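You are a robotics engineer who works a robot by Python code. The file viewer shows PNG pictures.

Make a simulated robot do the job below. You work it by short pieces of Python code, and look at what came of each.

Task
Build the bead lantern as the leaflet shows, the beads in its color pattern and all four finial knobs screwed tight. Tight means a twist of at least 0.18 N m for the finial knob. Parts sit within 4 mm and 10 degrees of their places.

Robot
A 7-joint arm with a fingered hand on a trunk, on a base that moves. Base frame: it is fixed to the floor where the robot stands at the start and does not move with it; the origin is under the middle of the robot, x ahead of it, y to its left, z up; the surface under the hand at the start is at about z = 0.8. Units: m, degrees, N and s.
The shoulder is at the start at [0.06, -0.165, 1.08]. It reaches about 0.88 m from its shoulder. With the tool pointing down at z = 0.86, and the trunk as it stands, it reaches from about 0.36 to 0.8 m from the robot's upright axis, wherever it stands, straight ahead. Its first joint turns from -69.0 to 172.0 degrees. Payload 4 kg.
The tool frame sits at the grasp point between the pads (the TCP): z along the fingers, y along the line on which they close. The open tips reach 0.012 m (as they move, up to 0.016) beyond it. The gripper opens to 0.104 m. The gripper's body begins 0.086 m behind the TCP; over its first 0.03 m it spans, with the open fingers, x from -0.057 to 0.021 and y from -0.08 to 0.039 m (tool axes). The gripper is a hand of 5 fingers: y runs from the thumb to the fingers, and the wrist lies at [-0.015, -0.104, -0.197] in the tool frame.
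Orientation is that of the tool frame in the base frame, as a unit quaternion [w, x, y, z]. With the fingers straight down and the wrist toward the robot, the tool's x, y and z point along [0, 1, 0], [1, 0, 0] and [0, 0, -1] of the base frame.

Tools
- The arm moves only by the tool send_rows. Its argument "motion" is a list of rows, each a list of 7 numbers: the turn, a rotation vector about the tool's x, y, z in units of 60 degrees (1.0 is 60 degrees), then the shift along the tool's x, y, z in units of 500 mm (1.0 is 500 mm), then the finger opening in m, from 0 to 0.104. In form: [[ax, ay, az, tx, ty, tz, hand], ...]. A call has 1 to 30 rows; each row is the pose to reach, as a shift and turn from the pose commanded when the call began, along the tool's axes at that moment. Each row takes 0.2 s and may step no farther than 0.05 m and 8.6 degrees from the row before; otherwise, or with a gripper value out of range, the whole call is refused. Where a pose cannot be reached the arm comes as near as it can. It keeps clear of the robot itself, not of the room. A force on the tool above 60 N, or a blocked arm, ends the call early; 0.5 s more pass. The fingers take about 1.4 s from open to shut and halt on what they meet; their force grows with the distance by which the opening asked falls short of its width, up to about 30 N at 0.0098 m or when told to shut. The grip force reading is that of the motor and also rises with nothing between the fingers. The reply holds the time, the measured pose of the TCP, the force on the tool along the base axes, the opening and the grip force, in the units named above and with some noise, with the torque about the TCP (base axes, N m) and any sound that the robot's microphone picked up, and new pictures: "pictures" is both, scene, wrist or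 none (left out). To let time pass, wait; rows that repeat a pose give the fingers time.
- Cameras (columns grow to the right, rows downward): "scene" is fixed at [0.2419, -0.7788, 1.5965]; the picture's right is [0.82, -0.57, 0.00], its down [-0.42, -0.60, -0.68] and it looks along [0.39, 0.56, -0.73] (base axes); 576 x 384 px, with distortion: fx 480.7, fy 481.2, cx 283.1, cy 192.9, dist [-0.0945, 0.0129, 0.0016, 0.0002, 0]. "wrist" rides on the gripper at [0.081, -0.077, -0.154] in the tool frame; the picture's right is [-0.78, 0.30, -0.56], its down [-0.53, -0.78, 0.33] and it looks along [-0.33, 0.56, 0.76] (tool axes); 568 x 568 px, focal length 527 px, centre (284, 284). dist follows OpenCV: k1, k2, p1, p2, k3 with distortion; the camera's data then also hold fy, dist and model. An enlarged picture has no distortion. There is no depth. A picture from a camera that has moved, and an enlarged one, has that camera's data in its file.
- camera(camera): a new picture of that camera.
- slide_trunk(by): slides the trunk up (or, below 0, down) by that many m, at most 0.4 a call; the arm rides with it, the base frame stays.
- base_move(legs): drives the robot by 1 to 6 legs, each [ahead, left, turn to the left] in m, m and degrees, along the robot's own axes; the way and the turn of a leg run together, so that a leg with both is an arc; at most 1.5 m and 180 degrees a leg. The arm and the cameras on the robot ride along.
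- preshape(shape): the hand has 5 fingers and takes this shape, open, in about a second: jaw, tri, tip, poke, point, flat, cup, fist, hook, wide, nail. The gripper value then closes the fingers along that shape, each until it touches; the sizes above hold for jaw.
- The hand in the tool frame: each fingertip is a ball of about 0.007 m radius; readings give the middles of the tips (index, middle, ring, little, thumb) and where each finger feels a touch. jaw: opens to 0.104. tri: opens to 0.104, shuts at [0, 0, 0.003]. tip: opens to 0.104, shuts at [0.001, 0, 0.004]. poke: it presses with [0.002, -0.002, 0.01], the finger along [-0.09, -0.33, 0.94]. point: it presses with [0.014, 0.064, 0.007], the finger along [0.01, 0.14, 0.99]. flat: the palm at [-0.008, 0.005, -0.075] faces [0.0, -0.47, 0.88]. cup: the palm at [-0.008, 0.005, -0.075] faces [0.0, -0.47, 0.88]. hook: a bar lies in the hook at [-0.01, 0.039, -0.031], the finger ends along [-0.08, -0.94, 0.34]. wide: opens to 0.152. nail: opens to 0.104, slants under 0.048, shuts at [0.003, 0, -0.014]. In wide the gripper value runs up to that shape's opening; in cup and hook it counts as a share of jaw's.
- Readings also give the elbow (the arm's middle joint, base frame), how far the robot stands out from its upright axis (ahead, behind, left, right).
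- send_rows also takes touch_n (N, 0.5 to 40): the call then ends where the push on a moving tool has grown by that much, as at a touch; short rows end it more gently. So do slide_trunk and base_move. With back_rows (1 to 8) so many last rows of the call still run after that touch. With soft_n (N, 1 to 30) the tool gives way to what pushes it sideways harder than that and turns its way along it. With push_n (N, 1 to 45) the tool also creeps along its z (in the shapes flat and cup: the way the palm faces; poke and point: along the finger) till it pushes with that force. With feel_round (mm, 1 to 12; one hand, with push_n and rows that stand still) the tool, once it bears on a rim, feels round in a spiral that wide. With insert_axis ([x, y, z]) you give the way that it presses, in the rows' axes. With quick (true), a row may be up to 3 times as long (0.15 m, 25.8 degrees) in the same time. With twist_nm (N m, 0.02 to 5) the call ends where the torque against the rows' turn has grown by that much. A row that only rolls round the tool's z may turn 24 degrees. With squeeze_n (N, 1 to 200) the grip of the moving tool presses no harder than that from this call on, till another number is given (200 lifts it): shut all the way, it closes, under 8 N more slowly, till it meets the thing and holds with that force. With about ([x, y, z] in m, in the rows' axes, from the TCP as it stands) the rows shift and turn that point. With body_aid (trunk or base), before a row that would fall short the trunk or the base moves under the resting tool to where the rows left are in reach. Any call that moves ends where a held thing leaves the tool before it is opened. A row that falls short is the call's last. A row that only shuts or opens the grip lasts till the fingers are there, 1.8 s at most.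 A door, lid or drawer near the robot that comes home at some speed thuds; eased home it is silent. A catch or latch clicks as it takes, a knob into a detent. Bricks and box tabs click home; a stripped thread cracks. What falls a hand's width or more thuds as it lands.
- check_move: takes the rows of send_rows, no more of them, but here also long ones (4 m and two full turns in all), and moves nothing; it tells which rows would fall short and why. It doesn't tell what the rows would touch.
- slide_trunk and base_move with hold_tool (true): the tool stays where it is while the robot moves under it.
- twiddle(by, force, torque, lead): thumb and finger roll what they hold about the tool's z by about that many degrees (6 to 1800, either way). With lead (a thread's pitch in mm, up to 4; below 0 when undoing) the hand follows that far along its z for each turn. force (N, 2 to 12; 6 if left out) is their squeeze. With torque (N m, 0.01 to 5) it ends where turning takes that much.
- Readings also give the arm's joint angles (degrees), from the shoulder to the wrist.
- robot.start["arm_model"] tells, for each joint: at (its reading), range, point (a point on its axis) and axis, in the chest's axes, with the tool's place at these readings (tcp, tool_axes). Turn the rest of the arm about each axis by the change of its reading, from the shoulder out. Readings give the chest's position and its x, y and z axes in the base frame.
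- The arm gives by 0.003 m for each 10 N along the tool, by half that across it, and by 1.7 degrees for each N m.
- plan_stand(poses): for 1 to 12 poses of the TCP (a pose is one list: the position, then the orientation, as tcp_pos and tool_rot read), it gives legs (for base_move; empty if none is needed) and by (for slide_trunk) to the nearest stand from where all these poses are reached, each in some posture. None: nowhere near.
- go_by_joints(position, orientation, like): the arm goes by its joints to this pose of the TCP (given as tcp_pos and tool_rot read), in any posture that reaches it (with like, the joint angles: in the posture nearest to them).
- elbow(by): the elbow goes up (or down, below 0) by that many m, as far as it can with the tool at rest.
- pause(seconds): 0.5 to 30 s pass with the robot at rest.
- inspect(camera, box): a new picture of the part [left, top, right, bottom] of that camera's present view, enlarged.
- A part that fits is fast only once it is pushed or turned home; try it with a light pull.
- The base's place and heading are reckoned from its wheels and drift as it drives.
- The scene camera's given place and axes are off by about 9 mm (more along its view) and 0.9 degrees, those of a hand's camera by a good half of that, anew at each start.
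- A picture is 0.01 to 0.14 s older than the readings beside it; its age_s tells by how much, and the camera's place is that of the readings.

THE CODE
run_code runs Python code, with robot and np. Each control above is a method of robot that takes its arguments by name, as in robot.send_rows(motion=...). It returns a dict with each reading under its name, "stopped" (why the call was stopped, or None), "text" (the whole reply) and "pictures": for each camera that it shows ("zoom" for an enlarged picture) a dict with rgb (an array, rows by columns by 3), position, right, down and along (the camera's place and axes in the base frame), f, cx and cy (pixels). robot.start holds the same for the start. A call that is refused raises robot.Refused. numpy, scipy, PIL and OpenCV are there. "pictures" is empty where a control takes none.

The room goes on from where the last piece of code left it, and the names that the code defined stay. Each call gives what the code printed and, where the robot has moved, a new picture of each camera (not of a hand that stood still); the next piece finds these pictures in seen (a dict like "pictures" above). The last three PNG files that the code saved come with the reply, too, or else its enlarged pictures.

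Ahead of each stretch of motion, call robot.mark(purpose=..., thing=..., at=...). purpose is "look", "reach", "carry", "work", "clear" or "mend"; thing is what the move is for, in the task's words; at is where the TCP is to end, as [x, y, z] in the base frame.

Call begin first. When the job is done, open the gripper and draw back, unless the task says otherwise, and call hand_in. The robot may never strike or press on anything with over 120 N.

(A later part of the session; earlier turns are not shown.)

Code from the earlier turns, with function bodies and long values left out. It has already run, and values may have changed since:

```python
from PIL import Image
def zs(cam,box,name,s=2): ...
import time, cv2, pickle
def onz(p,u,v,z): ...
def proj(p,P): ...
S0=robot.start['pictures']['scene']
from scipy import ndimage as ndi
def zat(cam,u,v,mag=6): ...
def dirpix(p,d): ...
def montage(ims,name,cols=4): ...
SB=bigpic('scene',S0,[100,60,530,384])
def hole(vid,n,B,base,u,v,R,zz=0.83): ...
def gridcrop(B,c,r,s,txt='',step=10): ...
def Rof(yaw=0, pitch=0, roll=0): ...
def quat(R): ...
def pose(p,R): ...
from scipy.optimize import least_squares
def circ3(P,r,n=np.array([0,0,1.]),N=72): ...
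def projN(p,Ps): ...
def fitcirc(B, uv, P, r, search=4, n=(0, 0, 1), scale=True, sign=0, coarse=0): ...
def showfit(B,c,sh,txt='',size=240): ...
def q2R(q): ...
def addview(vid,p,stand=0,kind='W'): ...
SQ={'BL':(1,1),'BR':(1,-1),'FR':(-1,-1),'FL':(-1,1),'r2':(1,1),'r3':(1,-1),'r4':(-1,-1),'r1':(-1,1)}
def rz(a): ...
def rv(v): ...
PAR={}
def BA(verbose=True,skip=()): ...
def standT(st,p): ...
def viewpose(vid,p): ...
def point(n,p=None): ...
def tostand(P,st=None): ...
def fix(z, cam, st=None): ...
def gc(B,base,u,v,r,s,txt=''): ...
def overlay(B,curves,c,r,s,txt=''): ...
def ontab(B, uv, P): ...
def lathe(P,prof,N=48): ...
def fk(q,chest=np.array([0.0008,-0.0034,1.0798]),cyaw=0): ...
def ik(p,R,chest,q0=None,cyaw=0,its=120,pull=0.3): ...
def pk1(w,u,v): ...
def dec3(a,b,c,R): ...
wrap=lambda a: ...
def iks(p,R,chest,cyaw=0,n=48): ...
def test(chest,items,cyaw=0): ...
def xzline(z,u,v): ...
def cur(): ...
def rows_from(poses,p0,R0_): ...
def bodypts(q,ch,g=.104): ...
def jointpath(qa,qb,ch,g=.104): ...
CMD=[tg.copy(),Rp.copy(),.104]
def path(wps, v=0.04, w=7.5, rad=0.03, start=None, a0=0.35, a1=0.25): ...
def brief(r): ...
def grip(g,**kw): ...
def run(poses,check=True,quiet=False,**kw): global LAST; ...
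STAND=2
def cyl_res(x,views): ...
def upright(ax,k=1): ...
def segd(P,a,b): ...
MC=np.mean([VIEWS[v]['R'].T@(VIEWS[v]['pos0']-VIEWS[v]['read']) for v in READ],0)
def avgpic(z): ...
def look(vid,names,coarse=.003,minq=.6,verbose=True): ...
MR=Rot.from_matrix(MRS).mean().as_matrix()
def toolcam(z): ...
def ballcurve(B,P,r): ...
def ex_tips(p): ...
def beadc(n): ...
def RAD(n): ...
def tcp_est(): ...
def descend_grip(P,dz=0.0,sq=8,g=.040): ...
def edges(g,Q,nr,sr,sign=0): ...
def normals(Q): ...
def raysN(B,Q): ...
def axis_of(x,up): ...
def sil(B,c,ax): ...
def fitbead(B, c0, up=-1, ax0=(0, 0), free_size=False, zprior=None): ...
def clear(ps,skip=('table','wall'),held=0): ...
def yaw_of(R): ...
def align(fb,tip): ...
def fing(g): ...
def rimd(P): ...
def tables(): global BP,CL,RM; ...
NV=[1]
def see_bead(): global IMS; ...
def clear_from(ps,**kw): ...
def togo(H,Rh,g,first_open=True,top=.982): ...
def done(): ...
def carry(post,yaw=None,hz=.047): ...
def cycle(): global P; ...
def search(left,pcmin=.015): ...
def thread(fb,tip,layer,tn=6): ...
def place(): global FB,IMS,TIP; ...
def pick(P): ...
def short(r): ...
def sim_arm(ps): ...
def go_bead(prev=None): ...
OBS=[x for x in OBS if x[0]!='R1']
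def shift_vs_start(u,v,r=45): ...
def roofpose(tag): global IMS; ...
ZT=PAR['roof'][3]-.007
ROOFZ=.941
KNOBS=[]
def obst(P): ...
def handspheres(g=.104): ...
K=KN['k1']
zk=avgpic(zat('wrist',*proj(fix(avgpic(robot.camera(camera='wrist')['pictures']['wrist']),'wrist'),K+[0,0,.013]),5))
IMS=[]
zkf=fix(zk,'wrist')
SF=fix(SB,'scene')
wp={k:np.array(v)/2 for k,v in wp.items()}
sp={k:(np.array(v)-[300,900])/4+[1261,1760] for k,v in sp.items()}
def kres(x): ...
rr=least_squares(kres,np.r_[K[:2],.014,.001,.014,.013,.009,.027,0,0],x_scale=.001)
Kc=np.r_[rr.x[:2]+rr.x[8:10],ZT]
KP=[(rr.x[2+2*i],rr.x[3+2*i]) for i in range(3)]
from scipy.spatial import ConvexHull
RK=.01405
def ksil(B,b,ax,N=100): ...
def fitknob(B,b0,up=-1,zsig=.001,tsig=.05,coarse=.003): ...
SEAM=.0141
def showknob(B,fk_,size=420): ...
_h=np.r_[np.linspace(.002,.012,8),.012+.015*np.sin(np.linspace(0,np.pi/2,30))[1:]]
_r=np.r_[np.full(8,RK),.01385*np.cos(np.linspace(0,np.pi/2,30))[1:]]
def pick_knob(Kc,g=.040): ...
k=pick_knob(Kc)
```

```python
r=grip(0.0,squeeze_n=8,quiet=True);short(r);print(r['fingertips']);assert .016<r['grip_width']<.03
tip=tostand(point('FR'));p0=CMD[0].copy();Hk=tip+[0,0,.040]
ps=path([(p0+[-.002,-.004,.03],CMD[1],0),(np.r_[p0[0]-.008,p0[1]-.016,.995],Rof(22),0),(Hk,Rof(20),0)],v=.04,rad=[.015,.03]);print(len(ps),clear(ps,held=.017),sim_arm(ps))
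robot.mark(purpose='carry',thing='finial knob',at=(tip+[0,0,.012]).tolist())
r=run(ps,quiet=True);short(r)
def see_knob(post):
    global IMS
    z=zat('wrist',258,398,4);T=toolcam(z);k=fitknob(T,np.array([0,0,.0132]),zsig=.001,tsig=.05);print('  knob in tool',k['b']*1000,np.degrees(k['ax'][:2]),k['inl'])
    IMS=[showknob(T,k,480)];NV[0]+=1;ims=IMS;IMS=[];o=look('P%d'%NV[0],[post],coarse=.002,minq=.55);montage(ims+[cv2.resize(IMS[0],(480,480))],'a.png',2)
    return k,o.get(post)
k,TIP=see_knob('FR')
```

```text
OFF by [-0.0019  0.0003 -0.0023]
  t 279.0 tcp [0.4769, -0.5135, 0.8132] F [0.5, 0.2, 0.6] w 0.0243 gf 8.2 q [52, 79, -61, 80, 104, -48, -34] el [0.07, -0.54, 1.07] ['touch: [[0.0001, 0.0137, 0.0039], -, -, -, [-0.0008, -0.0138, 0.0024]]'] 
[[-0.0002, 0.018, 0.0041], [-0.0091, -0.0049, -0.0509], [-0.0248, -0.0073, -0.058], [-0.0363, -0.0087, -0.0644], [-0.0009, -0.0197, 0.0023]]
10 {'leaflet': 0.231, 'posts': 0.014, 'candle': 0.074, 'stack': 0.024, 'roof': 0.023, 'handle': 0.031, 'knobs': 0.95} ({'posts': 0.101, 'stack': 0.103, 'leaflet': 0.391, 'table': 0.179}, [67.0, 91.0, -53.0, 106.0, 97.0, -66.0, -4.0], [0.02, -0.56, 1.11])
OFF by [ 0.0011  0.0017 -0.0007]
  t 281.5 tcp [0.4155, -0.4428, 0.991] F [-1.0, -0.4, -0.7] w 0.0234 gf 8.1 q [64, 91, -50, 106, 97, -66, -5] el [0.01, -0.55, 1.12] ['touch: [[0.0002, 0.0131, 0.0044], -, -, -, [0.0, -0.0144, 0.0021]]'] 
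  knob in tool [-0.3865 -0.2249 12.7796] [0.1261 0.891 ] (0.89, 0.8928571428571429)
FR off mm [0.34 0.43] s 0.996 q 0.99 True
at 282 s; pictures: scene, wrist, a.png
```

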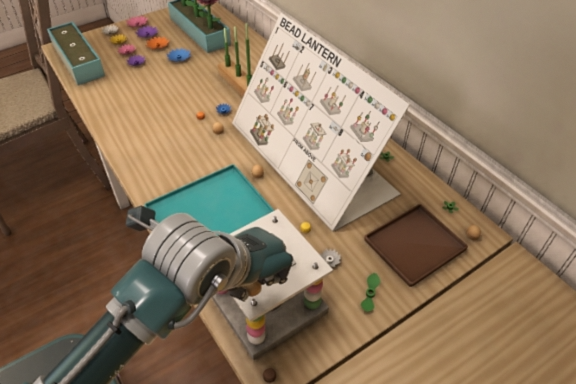

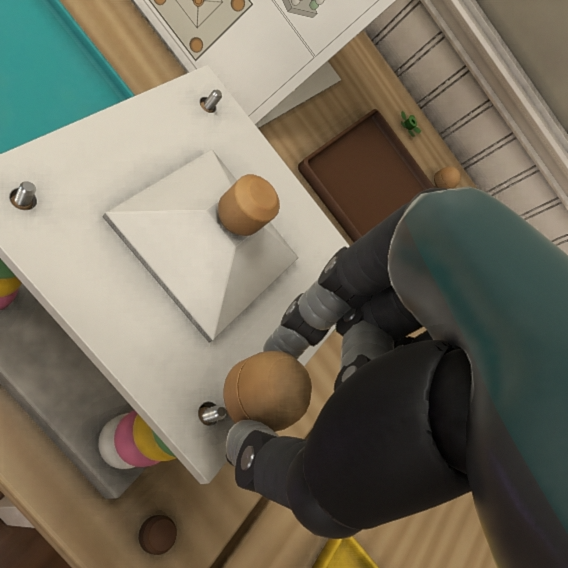

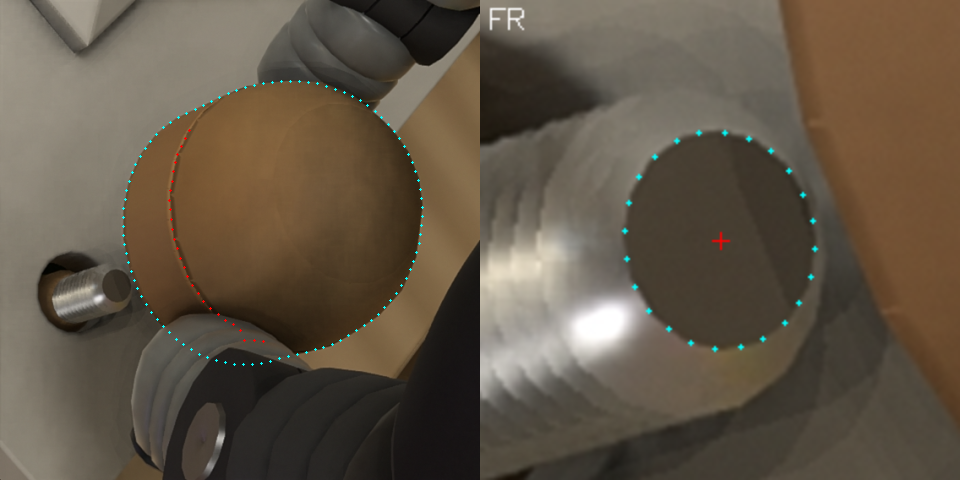

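```python
def refine(names,verbose=True):
    # TCP pose tied to the lantern by the landmarks in the wrist view
    global IMS
    NV[0]+=1;vid='Q%d'%NV[0];IMS=[];o=look(vid,names,coarse=.002,minq=.55,verbose=verbose);ob=[x for x in OBS if x[0]==vid]
    def cam(v):
        p=dict(PAR);p['v'+vid]=v;return viewpose(vid,p)
    def f(v):
        o_,R_=cam(v);out=[]
        for _,n,xy,s in ob:
            c=R_.T@(point(n)-o_);out+=list((c[:2]/c[2]-xy)*c[2]/(.0001 if n in SQ else .0004))
        return np.r_[out,v[:3]/.0006,v[3:]/.0015]
    rr=least_squares(f,np.zeros(6),x_scale=.001,loss='soft_l1',f_scale=2);o_,R_=cam(rr.x);A,b=standT(STAND,PAR);o_=A.T@(o_-b);R_=A.T@R_
    Rt=R_@(MR@rv(PAR['W'][3:])).T;p=o_-Rt@(MR@(MC+PAR['W'][:3]))
    if verbose:print('  refine',np.round(rr.x*1000,2),np.round(rr.fun[:-6],1))
    return p,Rt
p,R=refine(['FR','BL','FL']);tip=tostand(point('FR'));b=p+R@k['b'];print('bottom - tip',(b-tip)*1000,np.degrees((R@k['ax'])[:2]))
t=CMD[0]+np.r_[tip[:2]-b[:2],tip[2]+.003-b[2]]
r=run(path([(t+[0,0,.008],CMD[1],0),(t,CMD[1],0)],v=.012,rad=.005,a0=.7,a1=.4),quiet=True);short(r)
p,R=refine(['BL','FL']);b=p+R@k['b'];print('bottom - tip',(b-tip)*1000)
zs2=fix(zat('scene',253,295),'scene');Image.fromarray(overlay(zs2,[circ3(b+[0,0,.002],RK),circ3(tip,.002,N=12)],np.array([288,192]),120,4)).save('a.png')
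```

```text
FR off mm [0.34 0.43] s 0.996 q 0.99 True
BL off mm [0.69 0.38] s 0.998 q 0.86 True
FL off mm [0.54 0.53] s 1.013 q 0.65 True
  refine [-0.31 -0.39 -0.16 -0.53  0.27  1.1 ] [ 0.2  0.  -0.2 -0.  -0.   0.2]
bottom - tip [ 0.9578  1.2295 26.4521] [0.8478 0.6841]
OFF by [-0.0016  0.0023 -0.0004]
  t 282.8 tcp [0.4118, -0.4435, 0.9679] F [1.1, 0.3, 0.4] w 0.0224 gf 8.1 q [62, 92, -52, 108, 97, -62, -5] el [0.01, -0.55, 1.12] ['touch: [[-0.0004, 0.0141, 0.0038], -, -, -, [-0.0004, -0.0131, 0.0027]]'] 
BL off mm [-0.1   0.73] s 1.002 q 0.82 True
FL off mm [-0.63  0.66] s 1.011 q 0.85 True
  refine [ 0.83 -0.47 -0.45 -0.33  0.67 -0.31] [-0.3  0.2  0.5 -0.2]
bottom - tip [-1.5787  0.666   3.0877]
at 283 s; pictures: scene, wrist, a.png
```

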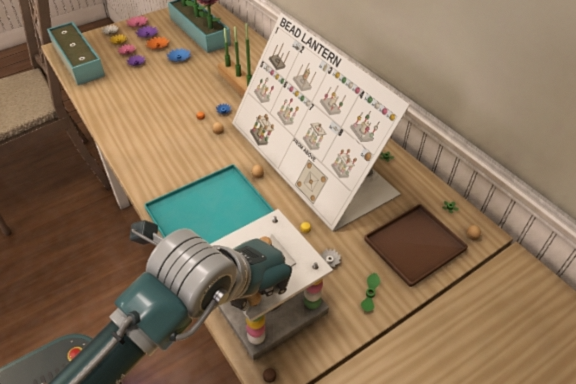

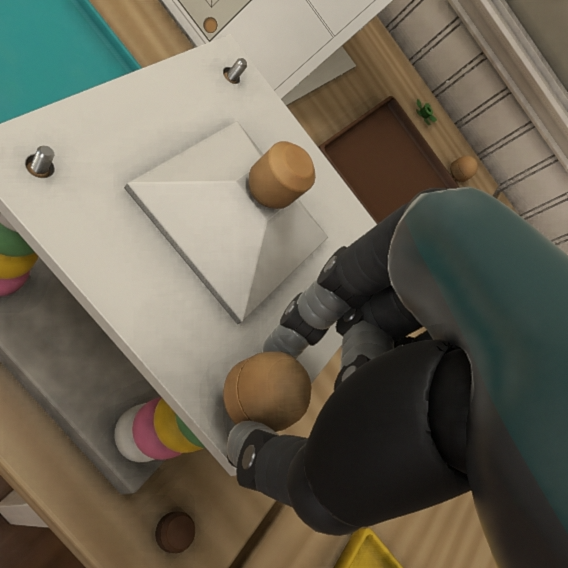

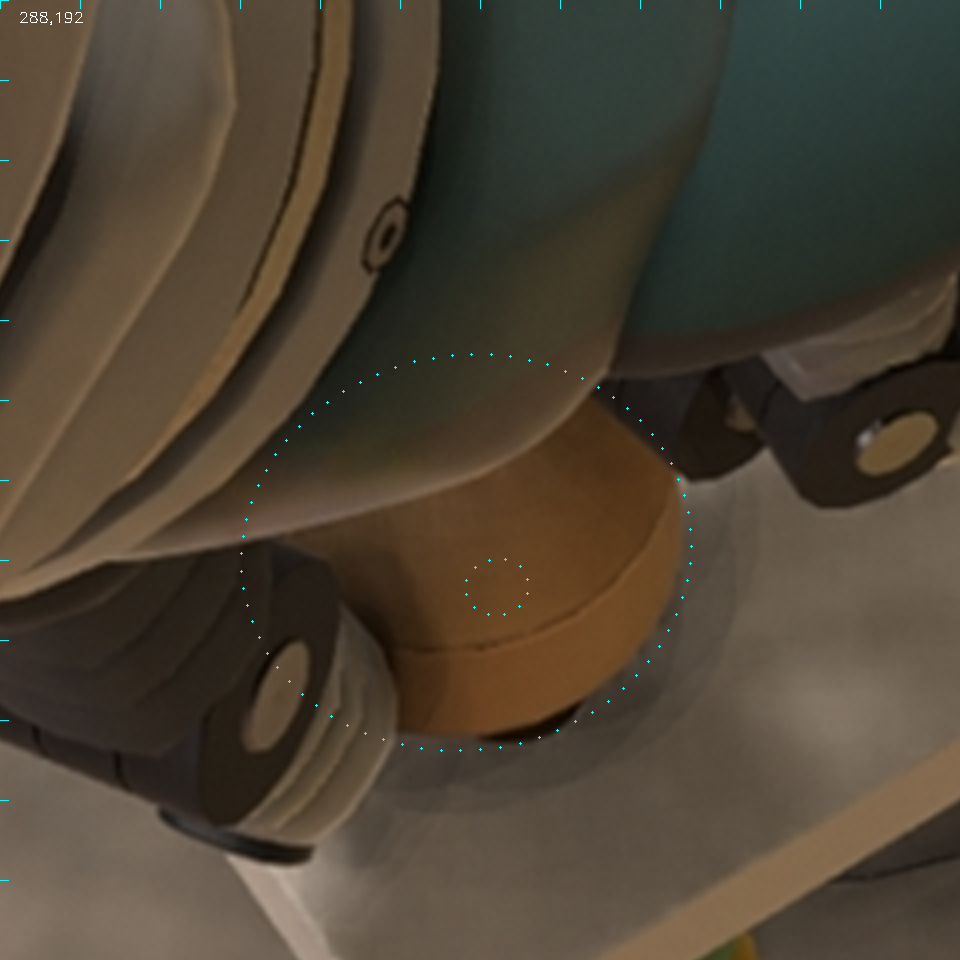

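```python
t=CMD[0]+[.0015,-.001,0]
r=run([(t-[0,0,.001],CMD[1],0),(t-[0,0,.003],CMD[1],0),(t-[0,0,.005],CMD[1],0),(t-[0,0,.007],CMD[1],0),(t-[0,0,.009],CMD[1],0),(t-[0,0,.011],CMD[1],0)],touch_n=2.5,quiet=True);short(r);print(r['text'])
def knob_state(post,lm):
    global k
    z=zat('wrist',268,392,4);T=toolcam(z);k=fitknob(T,k['b'],zsig=.0015,tsig=.05);im=showknob(T,k,568)
    p,R=refine(lm,False);b=p+R@k['b'];tip=tostand(point(post));print('  in tool',k['b']*1000,k['inl'],'bottom - tip',(b-tip)*1000,'tilt',np.degrees((R@k['ax'])[:2]),'tcp - tip',(p-tip)*1000)
    Image.fromarray(im).save('a.png');return p,R,b
p,R,b=knob_state('FR',['BL','FL'])
```

```text
resynced
t 285.0 tcp [0.4155, -0.4449, 0.9559] F [0.3, -0.2, -2.0] M [0.01, -0.03, 0.03] w 0.023 gf 8.0 q [60.8, 92.5, -53.1, 107.4, 96.5, -60.2, -5.6] stopped: stopped in row 6: the force on the tool changed by as much as was asked; the commanded pose now lies on the row's line, as far along as the tool got
    touch: [[0.0009, 0.0142, 0.0038], -, -, -, [0.0003, -0.0135, 0.003]]
    joints allow a turn about the tool's z of: [90.0, -160.0]
    stopped in row 6: the force on the tool changed by as much as was asked; the commanded pose now lies on the row's line, as far along as the tool got
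  t 285.0 tcp [0.4155, -0.4449, 0.9559] F [0.3, -0.2, -2.0] w 0.023 gf 8.0 q [61, 92, -53, 107, 96, -60, -6] el [0.01, -0.55, 1.12] ['touch: [[0.0009, 0.0142, 0.0038], -, -, -, [0.0003, -0.0135, 0.003]]'] stopped in row 6: the force on the tool changed by as much as was asked; the commanded pose now lies on the row's line, as far along as the tool got
clock: 285.0
tcp_pos: [0.4155, -0.4449, 0.9559]
tool_rot: [0.001, 0.575, 0.818, -0.002]
ft_force: [0.3, -0.2, -2.0]
moment: [0.01, -0.03, 0.03]
grip_width: 0.023
gripper_force: 8.0
shape: tip
fingertips: [[0.0009, 0.0179, 0.004], [-0.0095, -0.0021, -0.0594], [-0.0253, -0.004, -0.0662], [-0.0368, -0.0051, -0.071], [-0.0005, -0.0195, 0.0025]]
touch: [[0.0009, 0.0142, 0.0038], -, -, -, [0.0003, -0.0135, 0.003]]
joint angles: [60.8, 92.5, -53.1, 107.4, 96.5, -60.2, -5.6]
elbow: [0.0083, -0.5538, 1.1184]
joints allow a turn about the tool's z of: [90.0, -160.0]
trunk travel left (down, up): [-0.601, 0.309]
robot x, y, heading: [-0.0568, -0.045, -0.2]
stands out: [0.521, 0.24, 0.24, 0.57]
chest position: [-0.0531, -0.0513, 1.1065]
chest axes: [[1.0, -0.0075, -0.0016], [0.0075, 1.0, 0.0044], [0.0015, -0.0044, 1.0]]
stopped in row 6: the force on the tool changed by as much as was asked; the commanded pose now lies on the row's line, as far along as the tool got
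  in tool [-0.3362 -0.1937 13.232 ] (0.85, 0.8214285714285714) bottom - tip [ 0.8457 -0.3541 -9.1228] tilt [0.557  0.2395] tcp - tip [0.9275 0.079  4.1076]
at 285 s; pictures: scene, wrist, a.png
```

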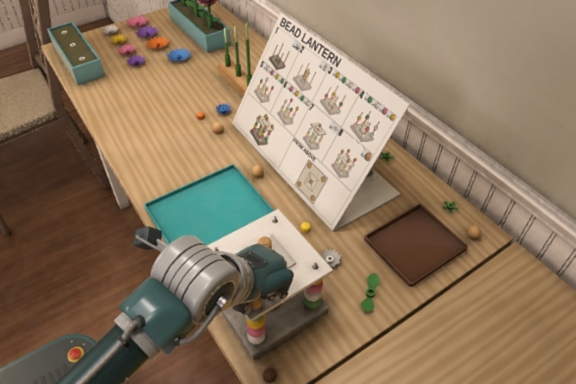

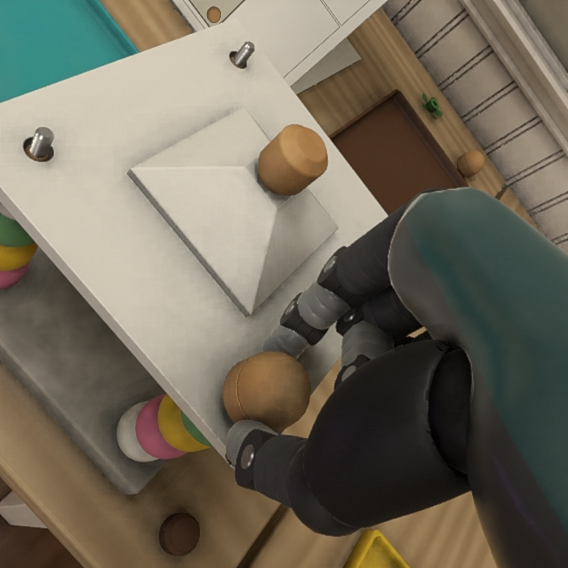

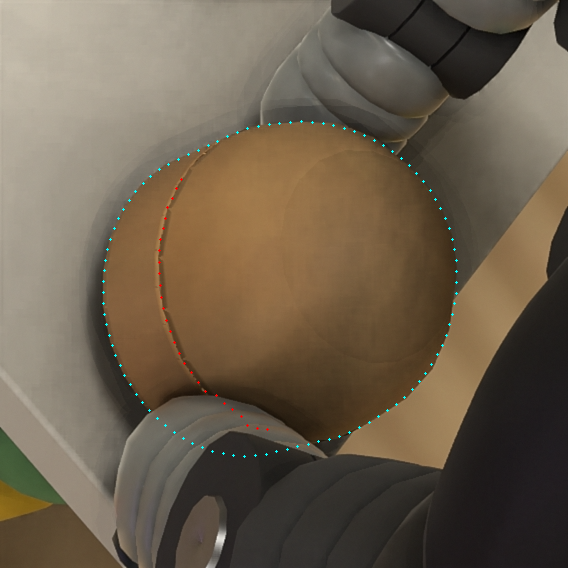

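```python
robot.mark(purpose='work',thing='finial knob',at=(tip+[0,0,.002]).tolist())
r=robot.twiddle(by=1080,force=8,torque=0.25,lead=1.0);LAST=r;print(r['text'])
CMD[0],CMD[1]=tcp_est();CMD[2]=r['grip_width']
p,R,b=knob_state('FR',['BL','FL']);print(yaw_of(R))
print('base corners shift px',shift_vs_start(254,357),shift_vs_start(327,311))
```

```text
clock: 381.2
tcp_pos: [0.4106, -0.442, 0.9547]
tool_rot: [0.003, 0.426, 0.905, 0.005]
ft_force: [-0.5, 0.2, 1.8]
moment: [0.04, -0.03, 0.03]
grip_width: 0.0421
gripper_force: 0.0
shape: tip
fingertips: [[0.0001, 0.0284, 0.0051], [-0.0094, -0.0041, -0.047], [-0.0255, -0.008, -0.0551], [-0.0362, -0.0078, -0.0624], [0.0001, -0.03, 0.004]]
joint angles: [54.9, 90.1, -46.8, 100.4, 110.6, -65.2, -32.5]
elbow: [0.0216, -0.553, 1.1082]
trunk travel left (down, up): [-0.601, 0.309]
robot x, y, heading: [-0.0568, -0.0449, -0.2]
stands out: [0.525, 0.24, 0.24, 0.566]
chest position: [-0.0533, -0.0509, 1.1066]
chest axes: [[1.0, -0.0072, -0.0014], [0.0072, 1.0, 0.0041], [0.0013, -0.0041, 1.0]]
fingers rolled: 1060.0
strokes: 24
stopped: it turns too hard, or the strokes slip, at about 0.15 N m
  in tool [ 1.0705 -5.0421 11.3363] (0.16, 0.7692307692307693) bottom - tip [-7.5809  0.7228 -8.175 ] tilt [-2.368  -1.8457] tcp - tip [-3.1237  3.0501  3.2179]
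39.56521393871347
base corners shift px (array([ -3.7, -17.5], dtype=float32), 0.42) (array([ 4. , -2.1], dtype=float32), 0.7)
at 381 s; pictures: scene, wrist, a.png
```

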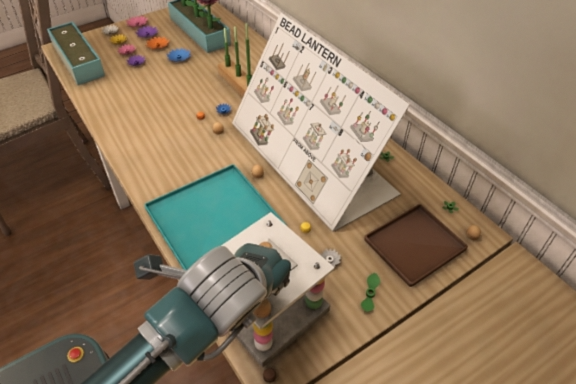

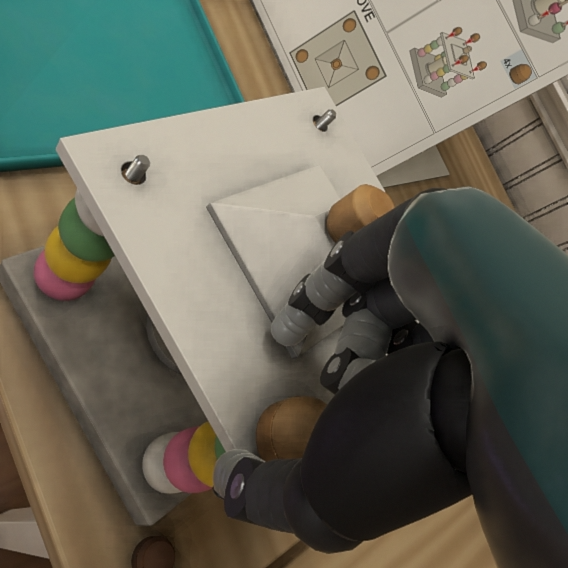

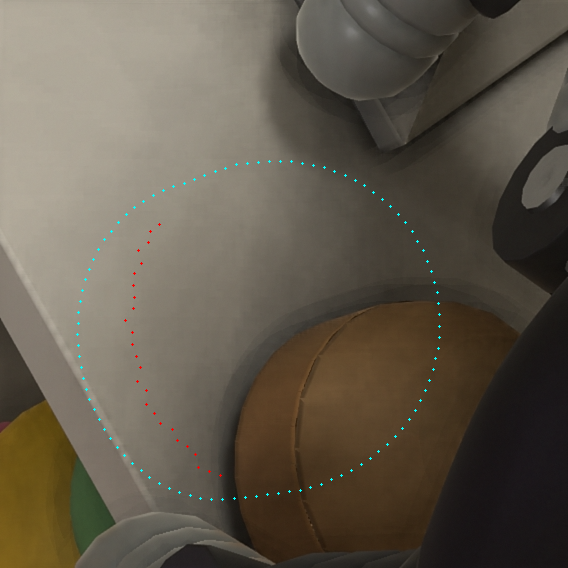

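```python
OBS=[x for x in OBS if x[0]!='Q%d'%NV[0]]
zs('scene',[215,200,345,365],'a.png',2)
zz=zat('scene',262,310,6);Image.fromarray(zz['rgb']).resize((1152,768),Image.LANCZOS).save('b.png')
wv=fix(avgpic(seen['wrist']),'wrist');print(onz(wv,143,163,.9516),onz(wv,329,115,.9516),tostand(point('FL')),tostand(point('BL')))
sf=fix(S0,'scene');print(onz(sf,319,263,.9516),tostand(point('BR')))
```

```text
[ 0.4015 -0.3474  0.9516] [ 0.5136 -0.3325  0.9516] [ 0.4147 -0.3285  0.9517] [ 0.5308 -0.3288  0.9517]
[ 0.5351 -0.4472  0.9516] [ 0.5304 -0.4449  0.9517]
at 381 s; pictures: a.png, b.png
```

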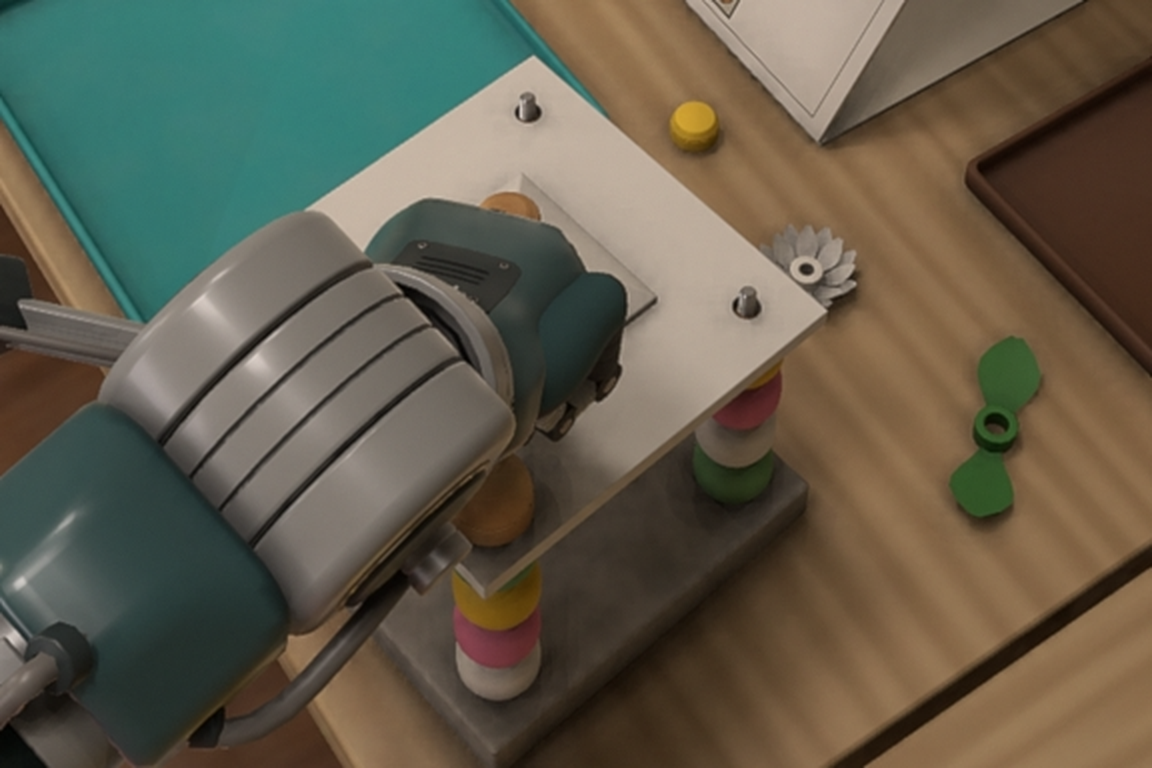

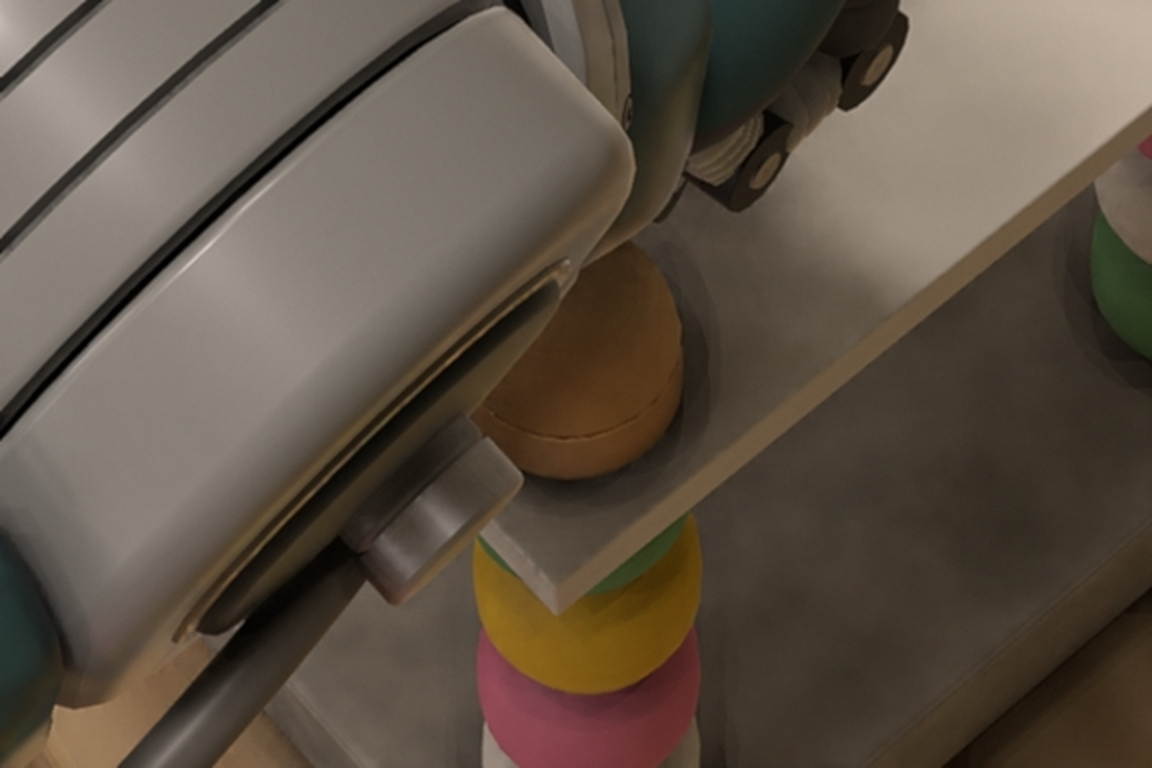

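```python
BASE0=PAR['base'].copy()
def lantern(guess=None,coarse=.003,use_wrist=True,show='a.png'):
    # refit the lantern's x, y, heading from bare studs and roof holes; cameras stay as calibrated
    global IMS
    if guess is not None: PAR['base'][:3]=guess
    ob=[];IMS=[]
    for cam in(['scene','wrist'] if use_wrist else ['scene']):
        base=fix(S0,'scene') if cam=='scene' else fix(avgpic(robot.camera(camera='wrist')['pictures']['wrist']),'wrist')
        for n in('BL','BR','FL','FR'):
            if n in KNOBS:continue
            P_=tostand(point(n));uv=proj(base,P_)
            if not(12<uv[0]<556 and 12<uv[1]<556):continue
            z=zat(cam,*uv);zf=fix(z if cam=='scene' else avgpic(z),cam);dist=(P_-zf['position'])@zf['along'];ppm=zf['f']/dist
            if cam=='scene':
                Ph=np.r_[P_[:2],ROOFZ];c,s,q,sh=fitcirc(zf,projN(zf,[Ph])[0],Ph,.0049,search=3,coarse=int(coarse*ppm),sign=1)
                if q<.6 or abs(s-1)>.08: IMS.append(showfit(z,c,sh,cam+n+' X'));continue
                P2=np.r_[onz(zf,*c,ROOFZ)[:2],P_[2]];c,s,q,sh=fitcirc(zf,projN(zf,[P2])[0],P2,.00197,search=2,coarse=3,scale=False)
            else: c,s,q,sh=fitcirc(zf,projN(zf,[P_])[0],P_,.00197,search=3,coarse=int(coarse*ppm))
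            ok=q>.5 and abs(s-1)<.06;IMS.append(showfit(z,c,sh,cam+n+('' if ok else ' X')))
            if ok:ob.append((cam,n,onz(zf,*c,P_[2])))
    b0=PAR['base'].copy()
    def f(x):
        p=dict(PAR);p['base']=np.r_[x[:3],b0[3:]]
        return np.r_[np.concatenate([(tostand(point(n,p))-Pm+(np.r_[x[3:5],0] if cam=='wrist' else 0))[:2]/.0002 for cam,n,Pm in ob]),x[3:5]/.0006,(x[:3]-b0[:3])/[.005,.005,.05]]
    if show:montage(IMS,show,4)
    if not ob: print('nothing seen');return
    rr=least_squares(f,np.r_[b0[:3],0,0],x_scale=.001,loss='soft_l1',f_scale=2);PAR['base'][:3]=rr.x[:3]
    print('lantern moved mm',(rr.x[:2]-BASE0[:2])*1000,'deg %.2f'%np.degrees(rr.x[2]-BASE0[2]),'step',(rr.x[:2]-b0[:2])*1000,[(c,n) for c,n,_ in ob],np.round(rr.fun[:-5],1))
KNOBS=['FR']
A_,b_=standT(STAND,PAR);cw=A_@np.r_[(np.array([.4015,-.3474])+[.5351-.0045,-.4472])/2,0]+b_
lantern([cw[0],cw[1],BASE0[2]+np.radians(7.6)],coarse=.004)
tip=tostand(point('FR'));print(tip)
zf=fix(zz,'scene');k=fitknob(zf,np.r_[tip[:2],ROOFZ],up=1,zsig=1e-5,tsig=1e-4,coarse=.002);print(k['b'],k['inl'],ontab(zf,projN(zf,[k['b']])[0],np.r_[tip[:2],ROOFZ]))
zw=fix(avgpic(zat('wrist',295,430,4)),'wrist');k2=fitknob(zw,np.r_[tip[:2],ROOFZ],up=1,zsig=1e-5,tsig=1e-4,coarse=.002);print(k2['b'],k2['inl'],ontab(zw,projN(zw,[k2['b']])[0],np.r_[tip[:2],ROOFZ]))
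Image.fromarray(showknob(zw,k2,568)).save('b.png')
```

```text
lantern moved mm [-4.7223 -9.2889] deg 7.51 step [1.7371 1.3794] [('scene', 'BL'), ('scene', 'BR'), ('wrist', 'BL'), ('wrist', 'FL')] [-0.3 -0.3  0.1  0.1  0.1  0.1  0.   0.1]
[ 0.4177 -0.4609  0.9517]
[ 0.4175 -0.461   0.941 ] (0.55, 0.9310344827586207) (np.float64(0.9407), np.float64(0.5998637477926596))
[ 0.417  -0.4613  0.941 ] (0.46, 0.9310344827586207) (np.float64(0.9401999999999999), np.float64(6.02999936229764))
at 381 s; pictures: a.png, b.png
```

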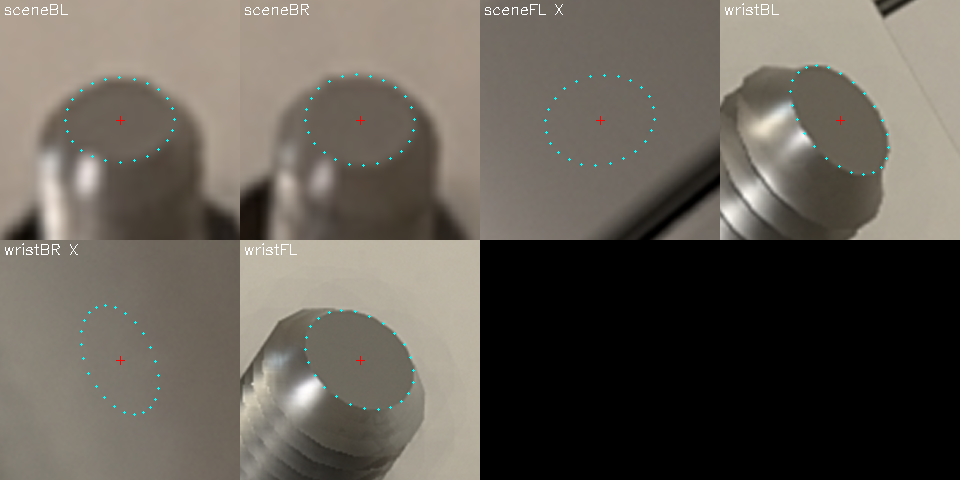

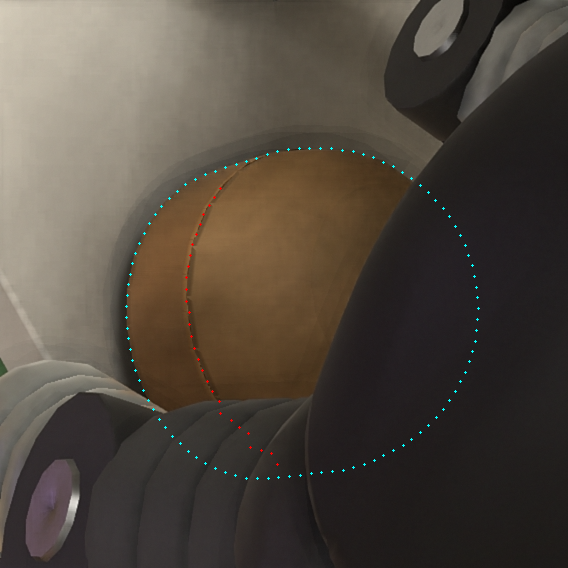

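```python
KZ=.9405
robot.mark(purpose='mend',thing='finial knob',at=np.r_[tip[:2],KZ+.0135].tolist())
p0=CMD[0].copy();YT=15;Up=np.r_[tip[:2],.986]
ps=path([(p0+[0,0,.028],CMD[1],CMD[2]),(Up,Rof(YT),CMD[2])],v=.025,rad=.008);KNOBS=[];print(clear(ps),clear_from([(Up,Rof(YT),.104)]));KNOBS=['FR']
r=run(ps,quiet=True);short(r)
r=robot.preshape(shape='tri');LAST=r;CMD[2]=.104
p,R=refine(['BL','FL']);print(p-Up)
```

```text
{'leaflet': 0.293, 'posts': 0.016, 'candle': 0.042, 'stack': 0.017, 'roof': 0.006, 'handle': 0.005, 'knobs': 0.95} {'leaflet': 0.276, 'posts': 0.052, 'candle': 0.066, 'stack': 0.057, 'roof': 0.034, 'handle': 0.019, 'knobs': 0.95}
  t 382.9 tcp [0.4169, -0.4613, 0.9869] F [-0.9, 0.6, -0.3] w 0.0412 gf 0.1 q [56, 92, -43, 105, 95, -65, -1] el [0.01, -0.55, 1.12] [] 
BL off mm [ 0.79 -0.3 ] s 0.996 q 0.82 True
  refine [-0.42  0.37 -0.27 -0.05  0.27  0.44] [-0.2  0. ]
[-0.0007 -0.0001  0.0001]
at 384 s; pictures: scene, wrist, 651_zoom.png
```

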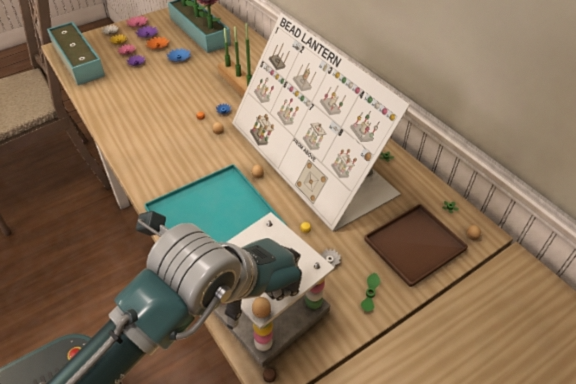

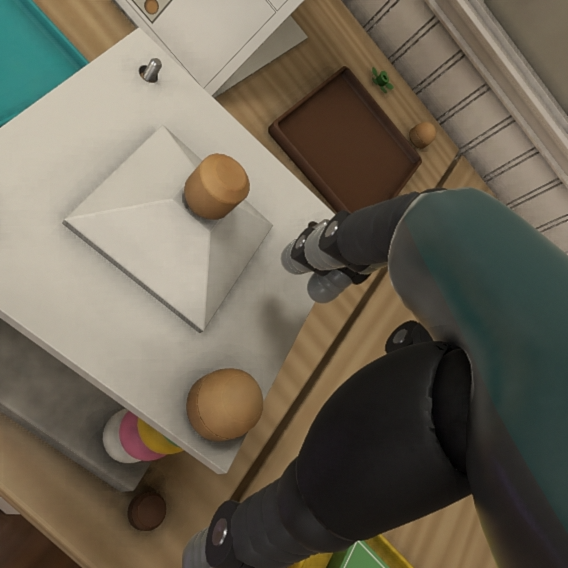

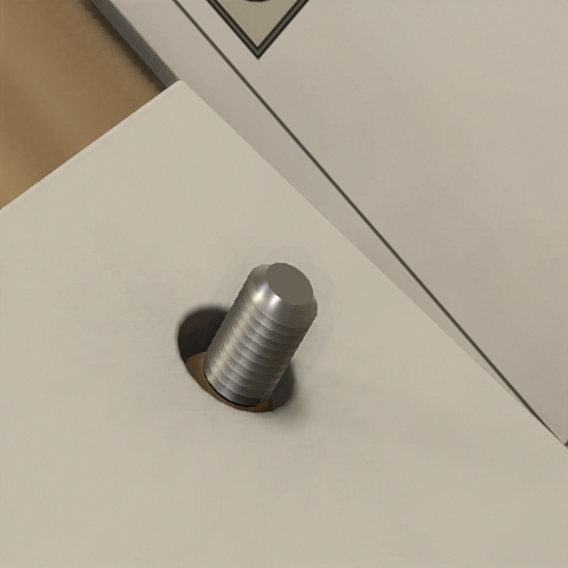

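```python
G=np.r_[tip[:2],KZ+.0095+.0037]+CMD[1]@[0,.0003,0]-(p-CMD[0])*.7
r=run([(G+[0,0,.022],CMD[1],.06),(G+[0,0,.012],CMD[1],.04),(G,CMD[1],.038)],touch_n=4,quiet=True);short(r);assert not r['stopped']
z=zat('wrist',270,392,4);T=toolcam(z);k=fitknob(T,np.array([0,0,.0132]),zsig=.001,tsig=.01);print('  knob in tool',k['b']*1000,k['inl'])
if np.abs(k['b'][:2]).max()<.0016:
    r=grip(0.0,squeeze_n=20);print(r['fingertips'])
```

```text
OFF by [-0.0018 -0.0012 -0.0002]
  t 385.6 tcp [0.4167, -0.4619, 0.9535] F [-0.5, -0.8, 0.4] w 0.0376 gf 0.2 q [53, 94, -47, 106, 95, -59, -2] el [0.01, -0.55, 1.12] [] 
  knob in tool [-0.1558  1.2094 14.3553] (0.96, 1.0)
OFF by [-0.0016 -0.0013 -0.0005]
t 387.2 tcp [0.4169, -0.462, 0.9532] F [0.5, 0.0, -0.3] M [0.03, -0.06, 0.0] w 0.0194 gf 20.1 q [53.1, 93.5, -46.7, 106.2, 94.7, -58.9, -1.8] stopped: None
    mean force: [0.1, 0.01, 0.05]
    touch: [[0.0072, 0.0131, 0.0036], [-0.0066, 0.0129, 0.0042], -, -, [0.0014, -0.0123, 0.0022]]
    joints allow a turn about the tool's z of: [90.0, -160.0]
[[0.0083, 0.017, 0.0039], [-0.0086, 0.0183, 0.0035], [-0.0251, -0.0068, -0.0605], [-0.0364, -0.0072, -0.0665], [0.0009, -0.0177, 0.0027]]
at 387 s; pictures: scene, wrist, 655_zoom.png
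```

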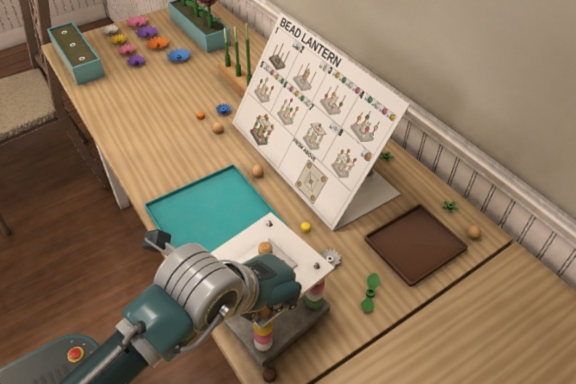

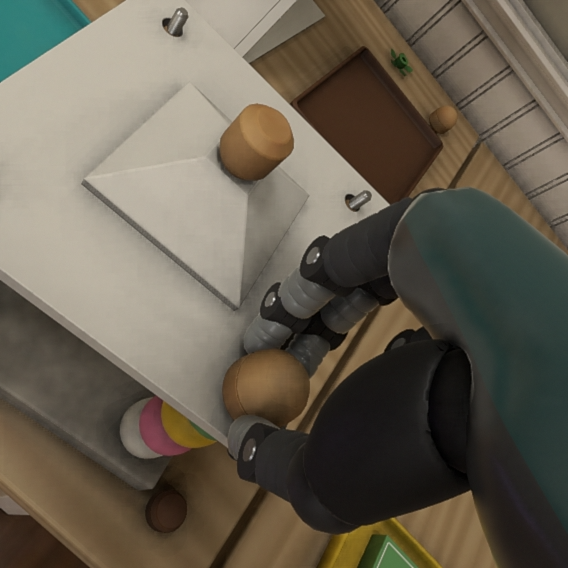

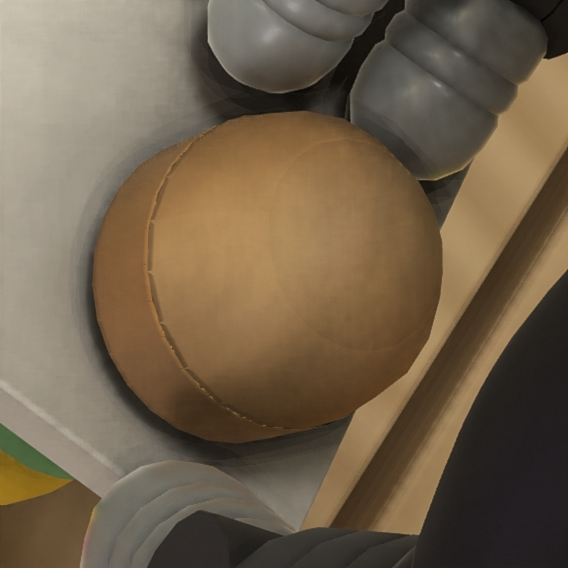

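```python
def turn(total,step=4,twist=.24,cen=(0,.0007,0),**kw):
    p0,R0_=CMD[0].copy(),CMD[1].copy();c=p0+R0_@np.array(cen);n=int(round(abs(total)/step));ps=[]
    for i in range(1,n+1):
        Rz=rz(-np.radians(total*i/n));ps.append((c+Rz@(p0-c),Rz@R0_,CMD[2]))
    r=run(ps,twist_nm=twist,**kw);print('turned by %.1f'%(yaw_of(R0_)-yaw_of(q2R(r['tool_rot']))),r['fingertips'][:2],r['fingertips'][4]);return r
robot.mark(purpose='work',thing='finial knob',at=CMD[0].tolist())
zk0=zat('wrist',268,392,4)
r=turn(40)
zk1=zat('wrist',268,392,4);montage([zk0['rgb'],zk1['rgb']],'b.png',2)
lantern()
```

```text
t 391.2 tcp [0.4179, -0.4612, 0.9536] F [-0.2, -0.4, -0.1] M [0.0, 0.0, 0.21] w 0.0182 gf 20.1 q [52.4, 89.6, -43.7, 116.7, 64.5, -74.9, 53.2] stopped: None
    touch: [[0.0066, 0.0124, 0.0051], [-0.0067, 0.0131, 0.0034], -, -, [0.0009, -0.0138, 0.003]]
    joints allow a turn about the tool's z of: [50.0, -200.0]
turned by 39.7 [[0.009, 0.0162, 0.0039], [-0.0072, 0.0176, 0.0044]] [0.0009, -0.0178, 0.0033]
lantern moved mm [-4.6742 -9.3344] deg 7.54 step [ 0.0482 -0.0455] [('scene', 'BL'), ('scene', 'BR'), ('wrist', 'BR')] [ 0.  -0.2  0.2 -0.1 -0.3  0.3]
at 391 s; pictures: scene, wrist, b.png, a.png
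```

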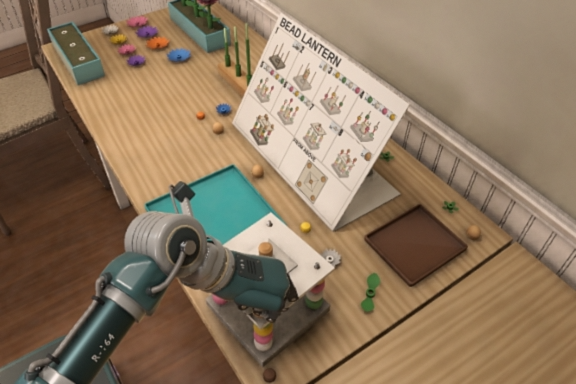

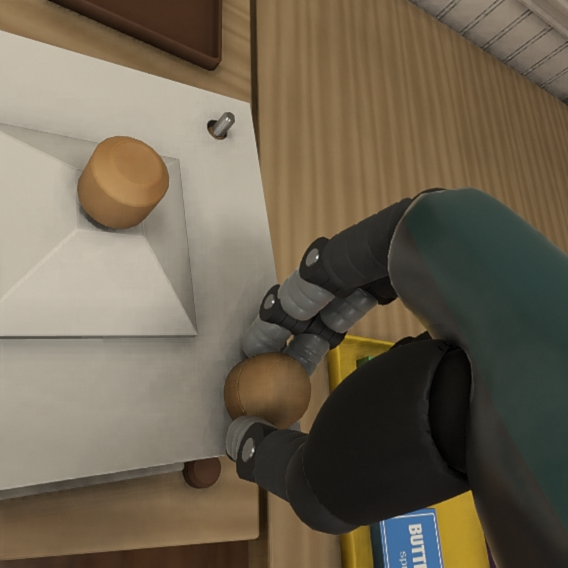

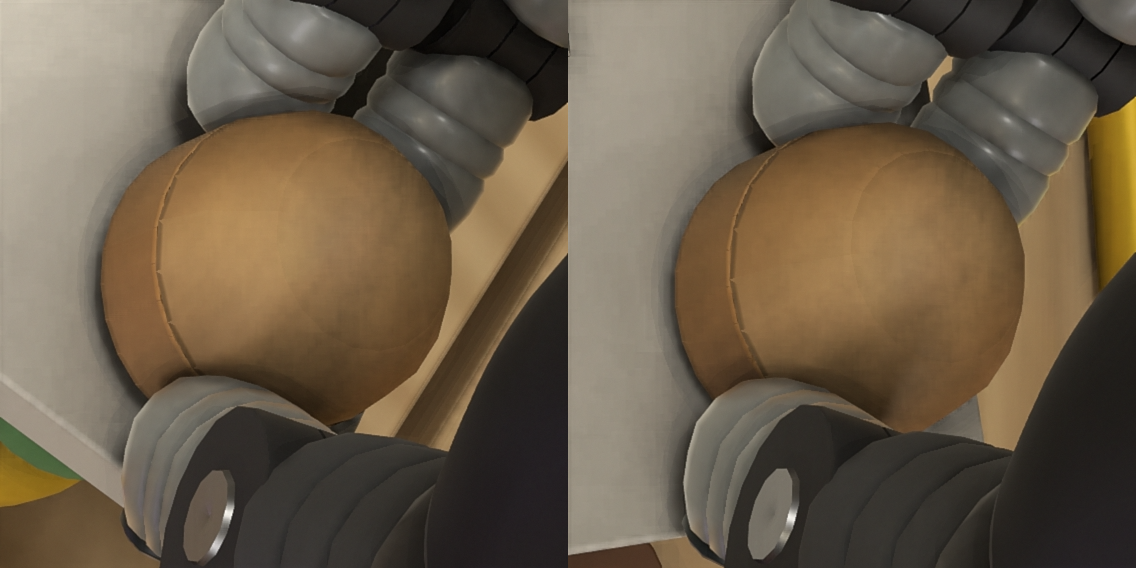

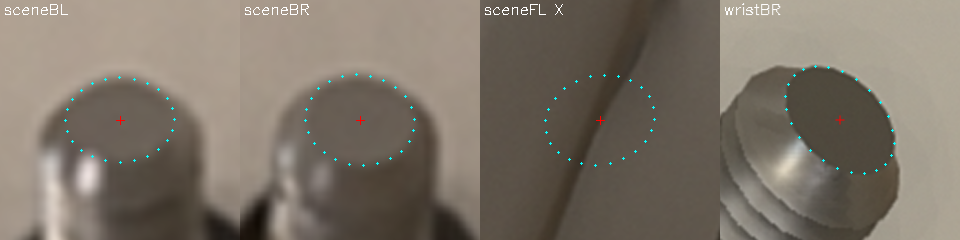

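```python
r=turn(10,step=2.5,twist=.08)
zk2=zat('wrist',268,392,4);montage([zk1['rgb'],zk2['rgb']],'b.png',2)
```

```text
t 392.4 tcp [0.418, -0.4612, 0.9536] F [-0.1, 1.3, -0.3] M [0.01, -0.04, 0.27] w 0.0182 gf 19.9 q [53.0, 86.3, -43.0, 117.7, 59.2, -83.3, 63.7] stopped: None
    touch: [[0.0073, 0.012, 0.0041], [-0.0072, 0.013, 0.0033], -, -, [0.0011, -0.0134, 0.0036]]
    joints allow a turn about the tool's z of: [40.0, -210.0]
turned by 9.6 [[0.009, 0.0162, 0.0039], [-0.0072, 0.0176, 0.0044]] [0.0009, -0.0178, 0.0033]
at 392 s; pictures: scene, wrist, b.png
```

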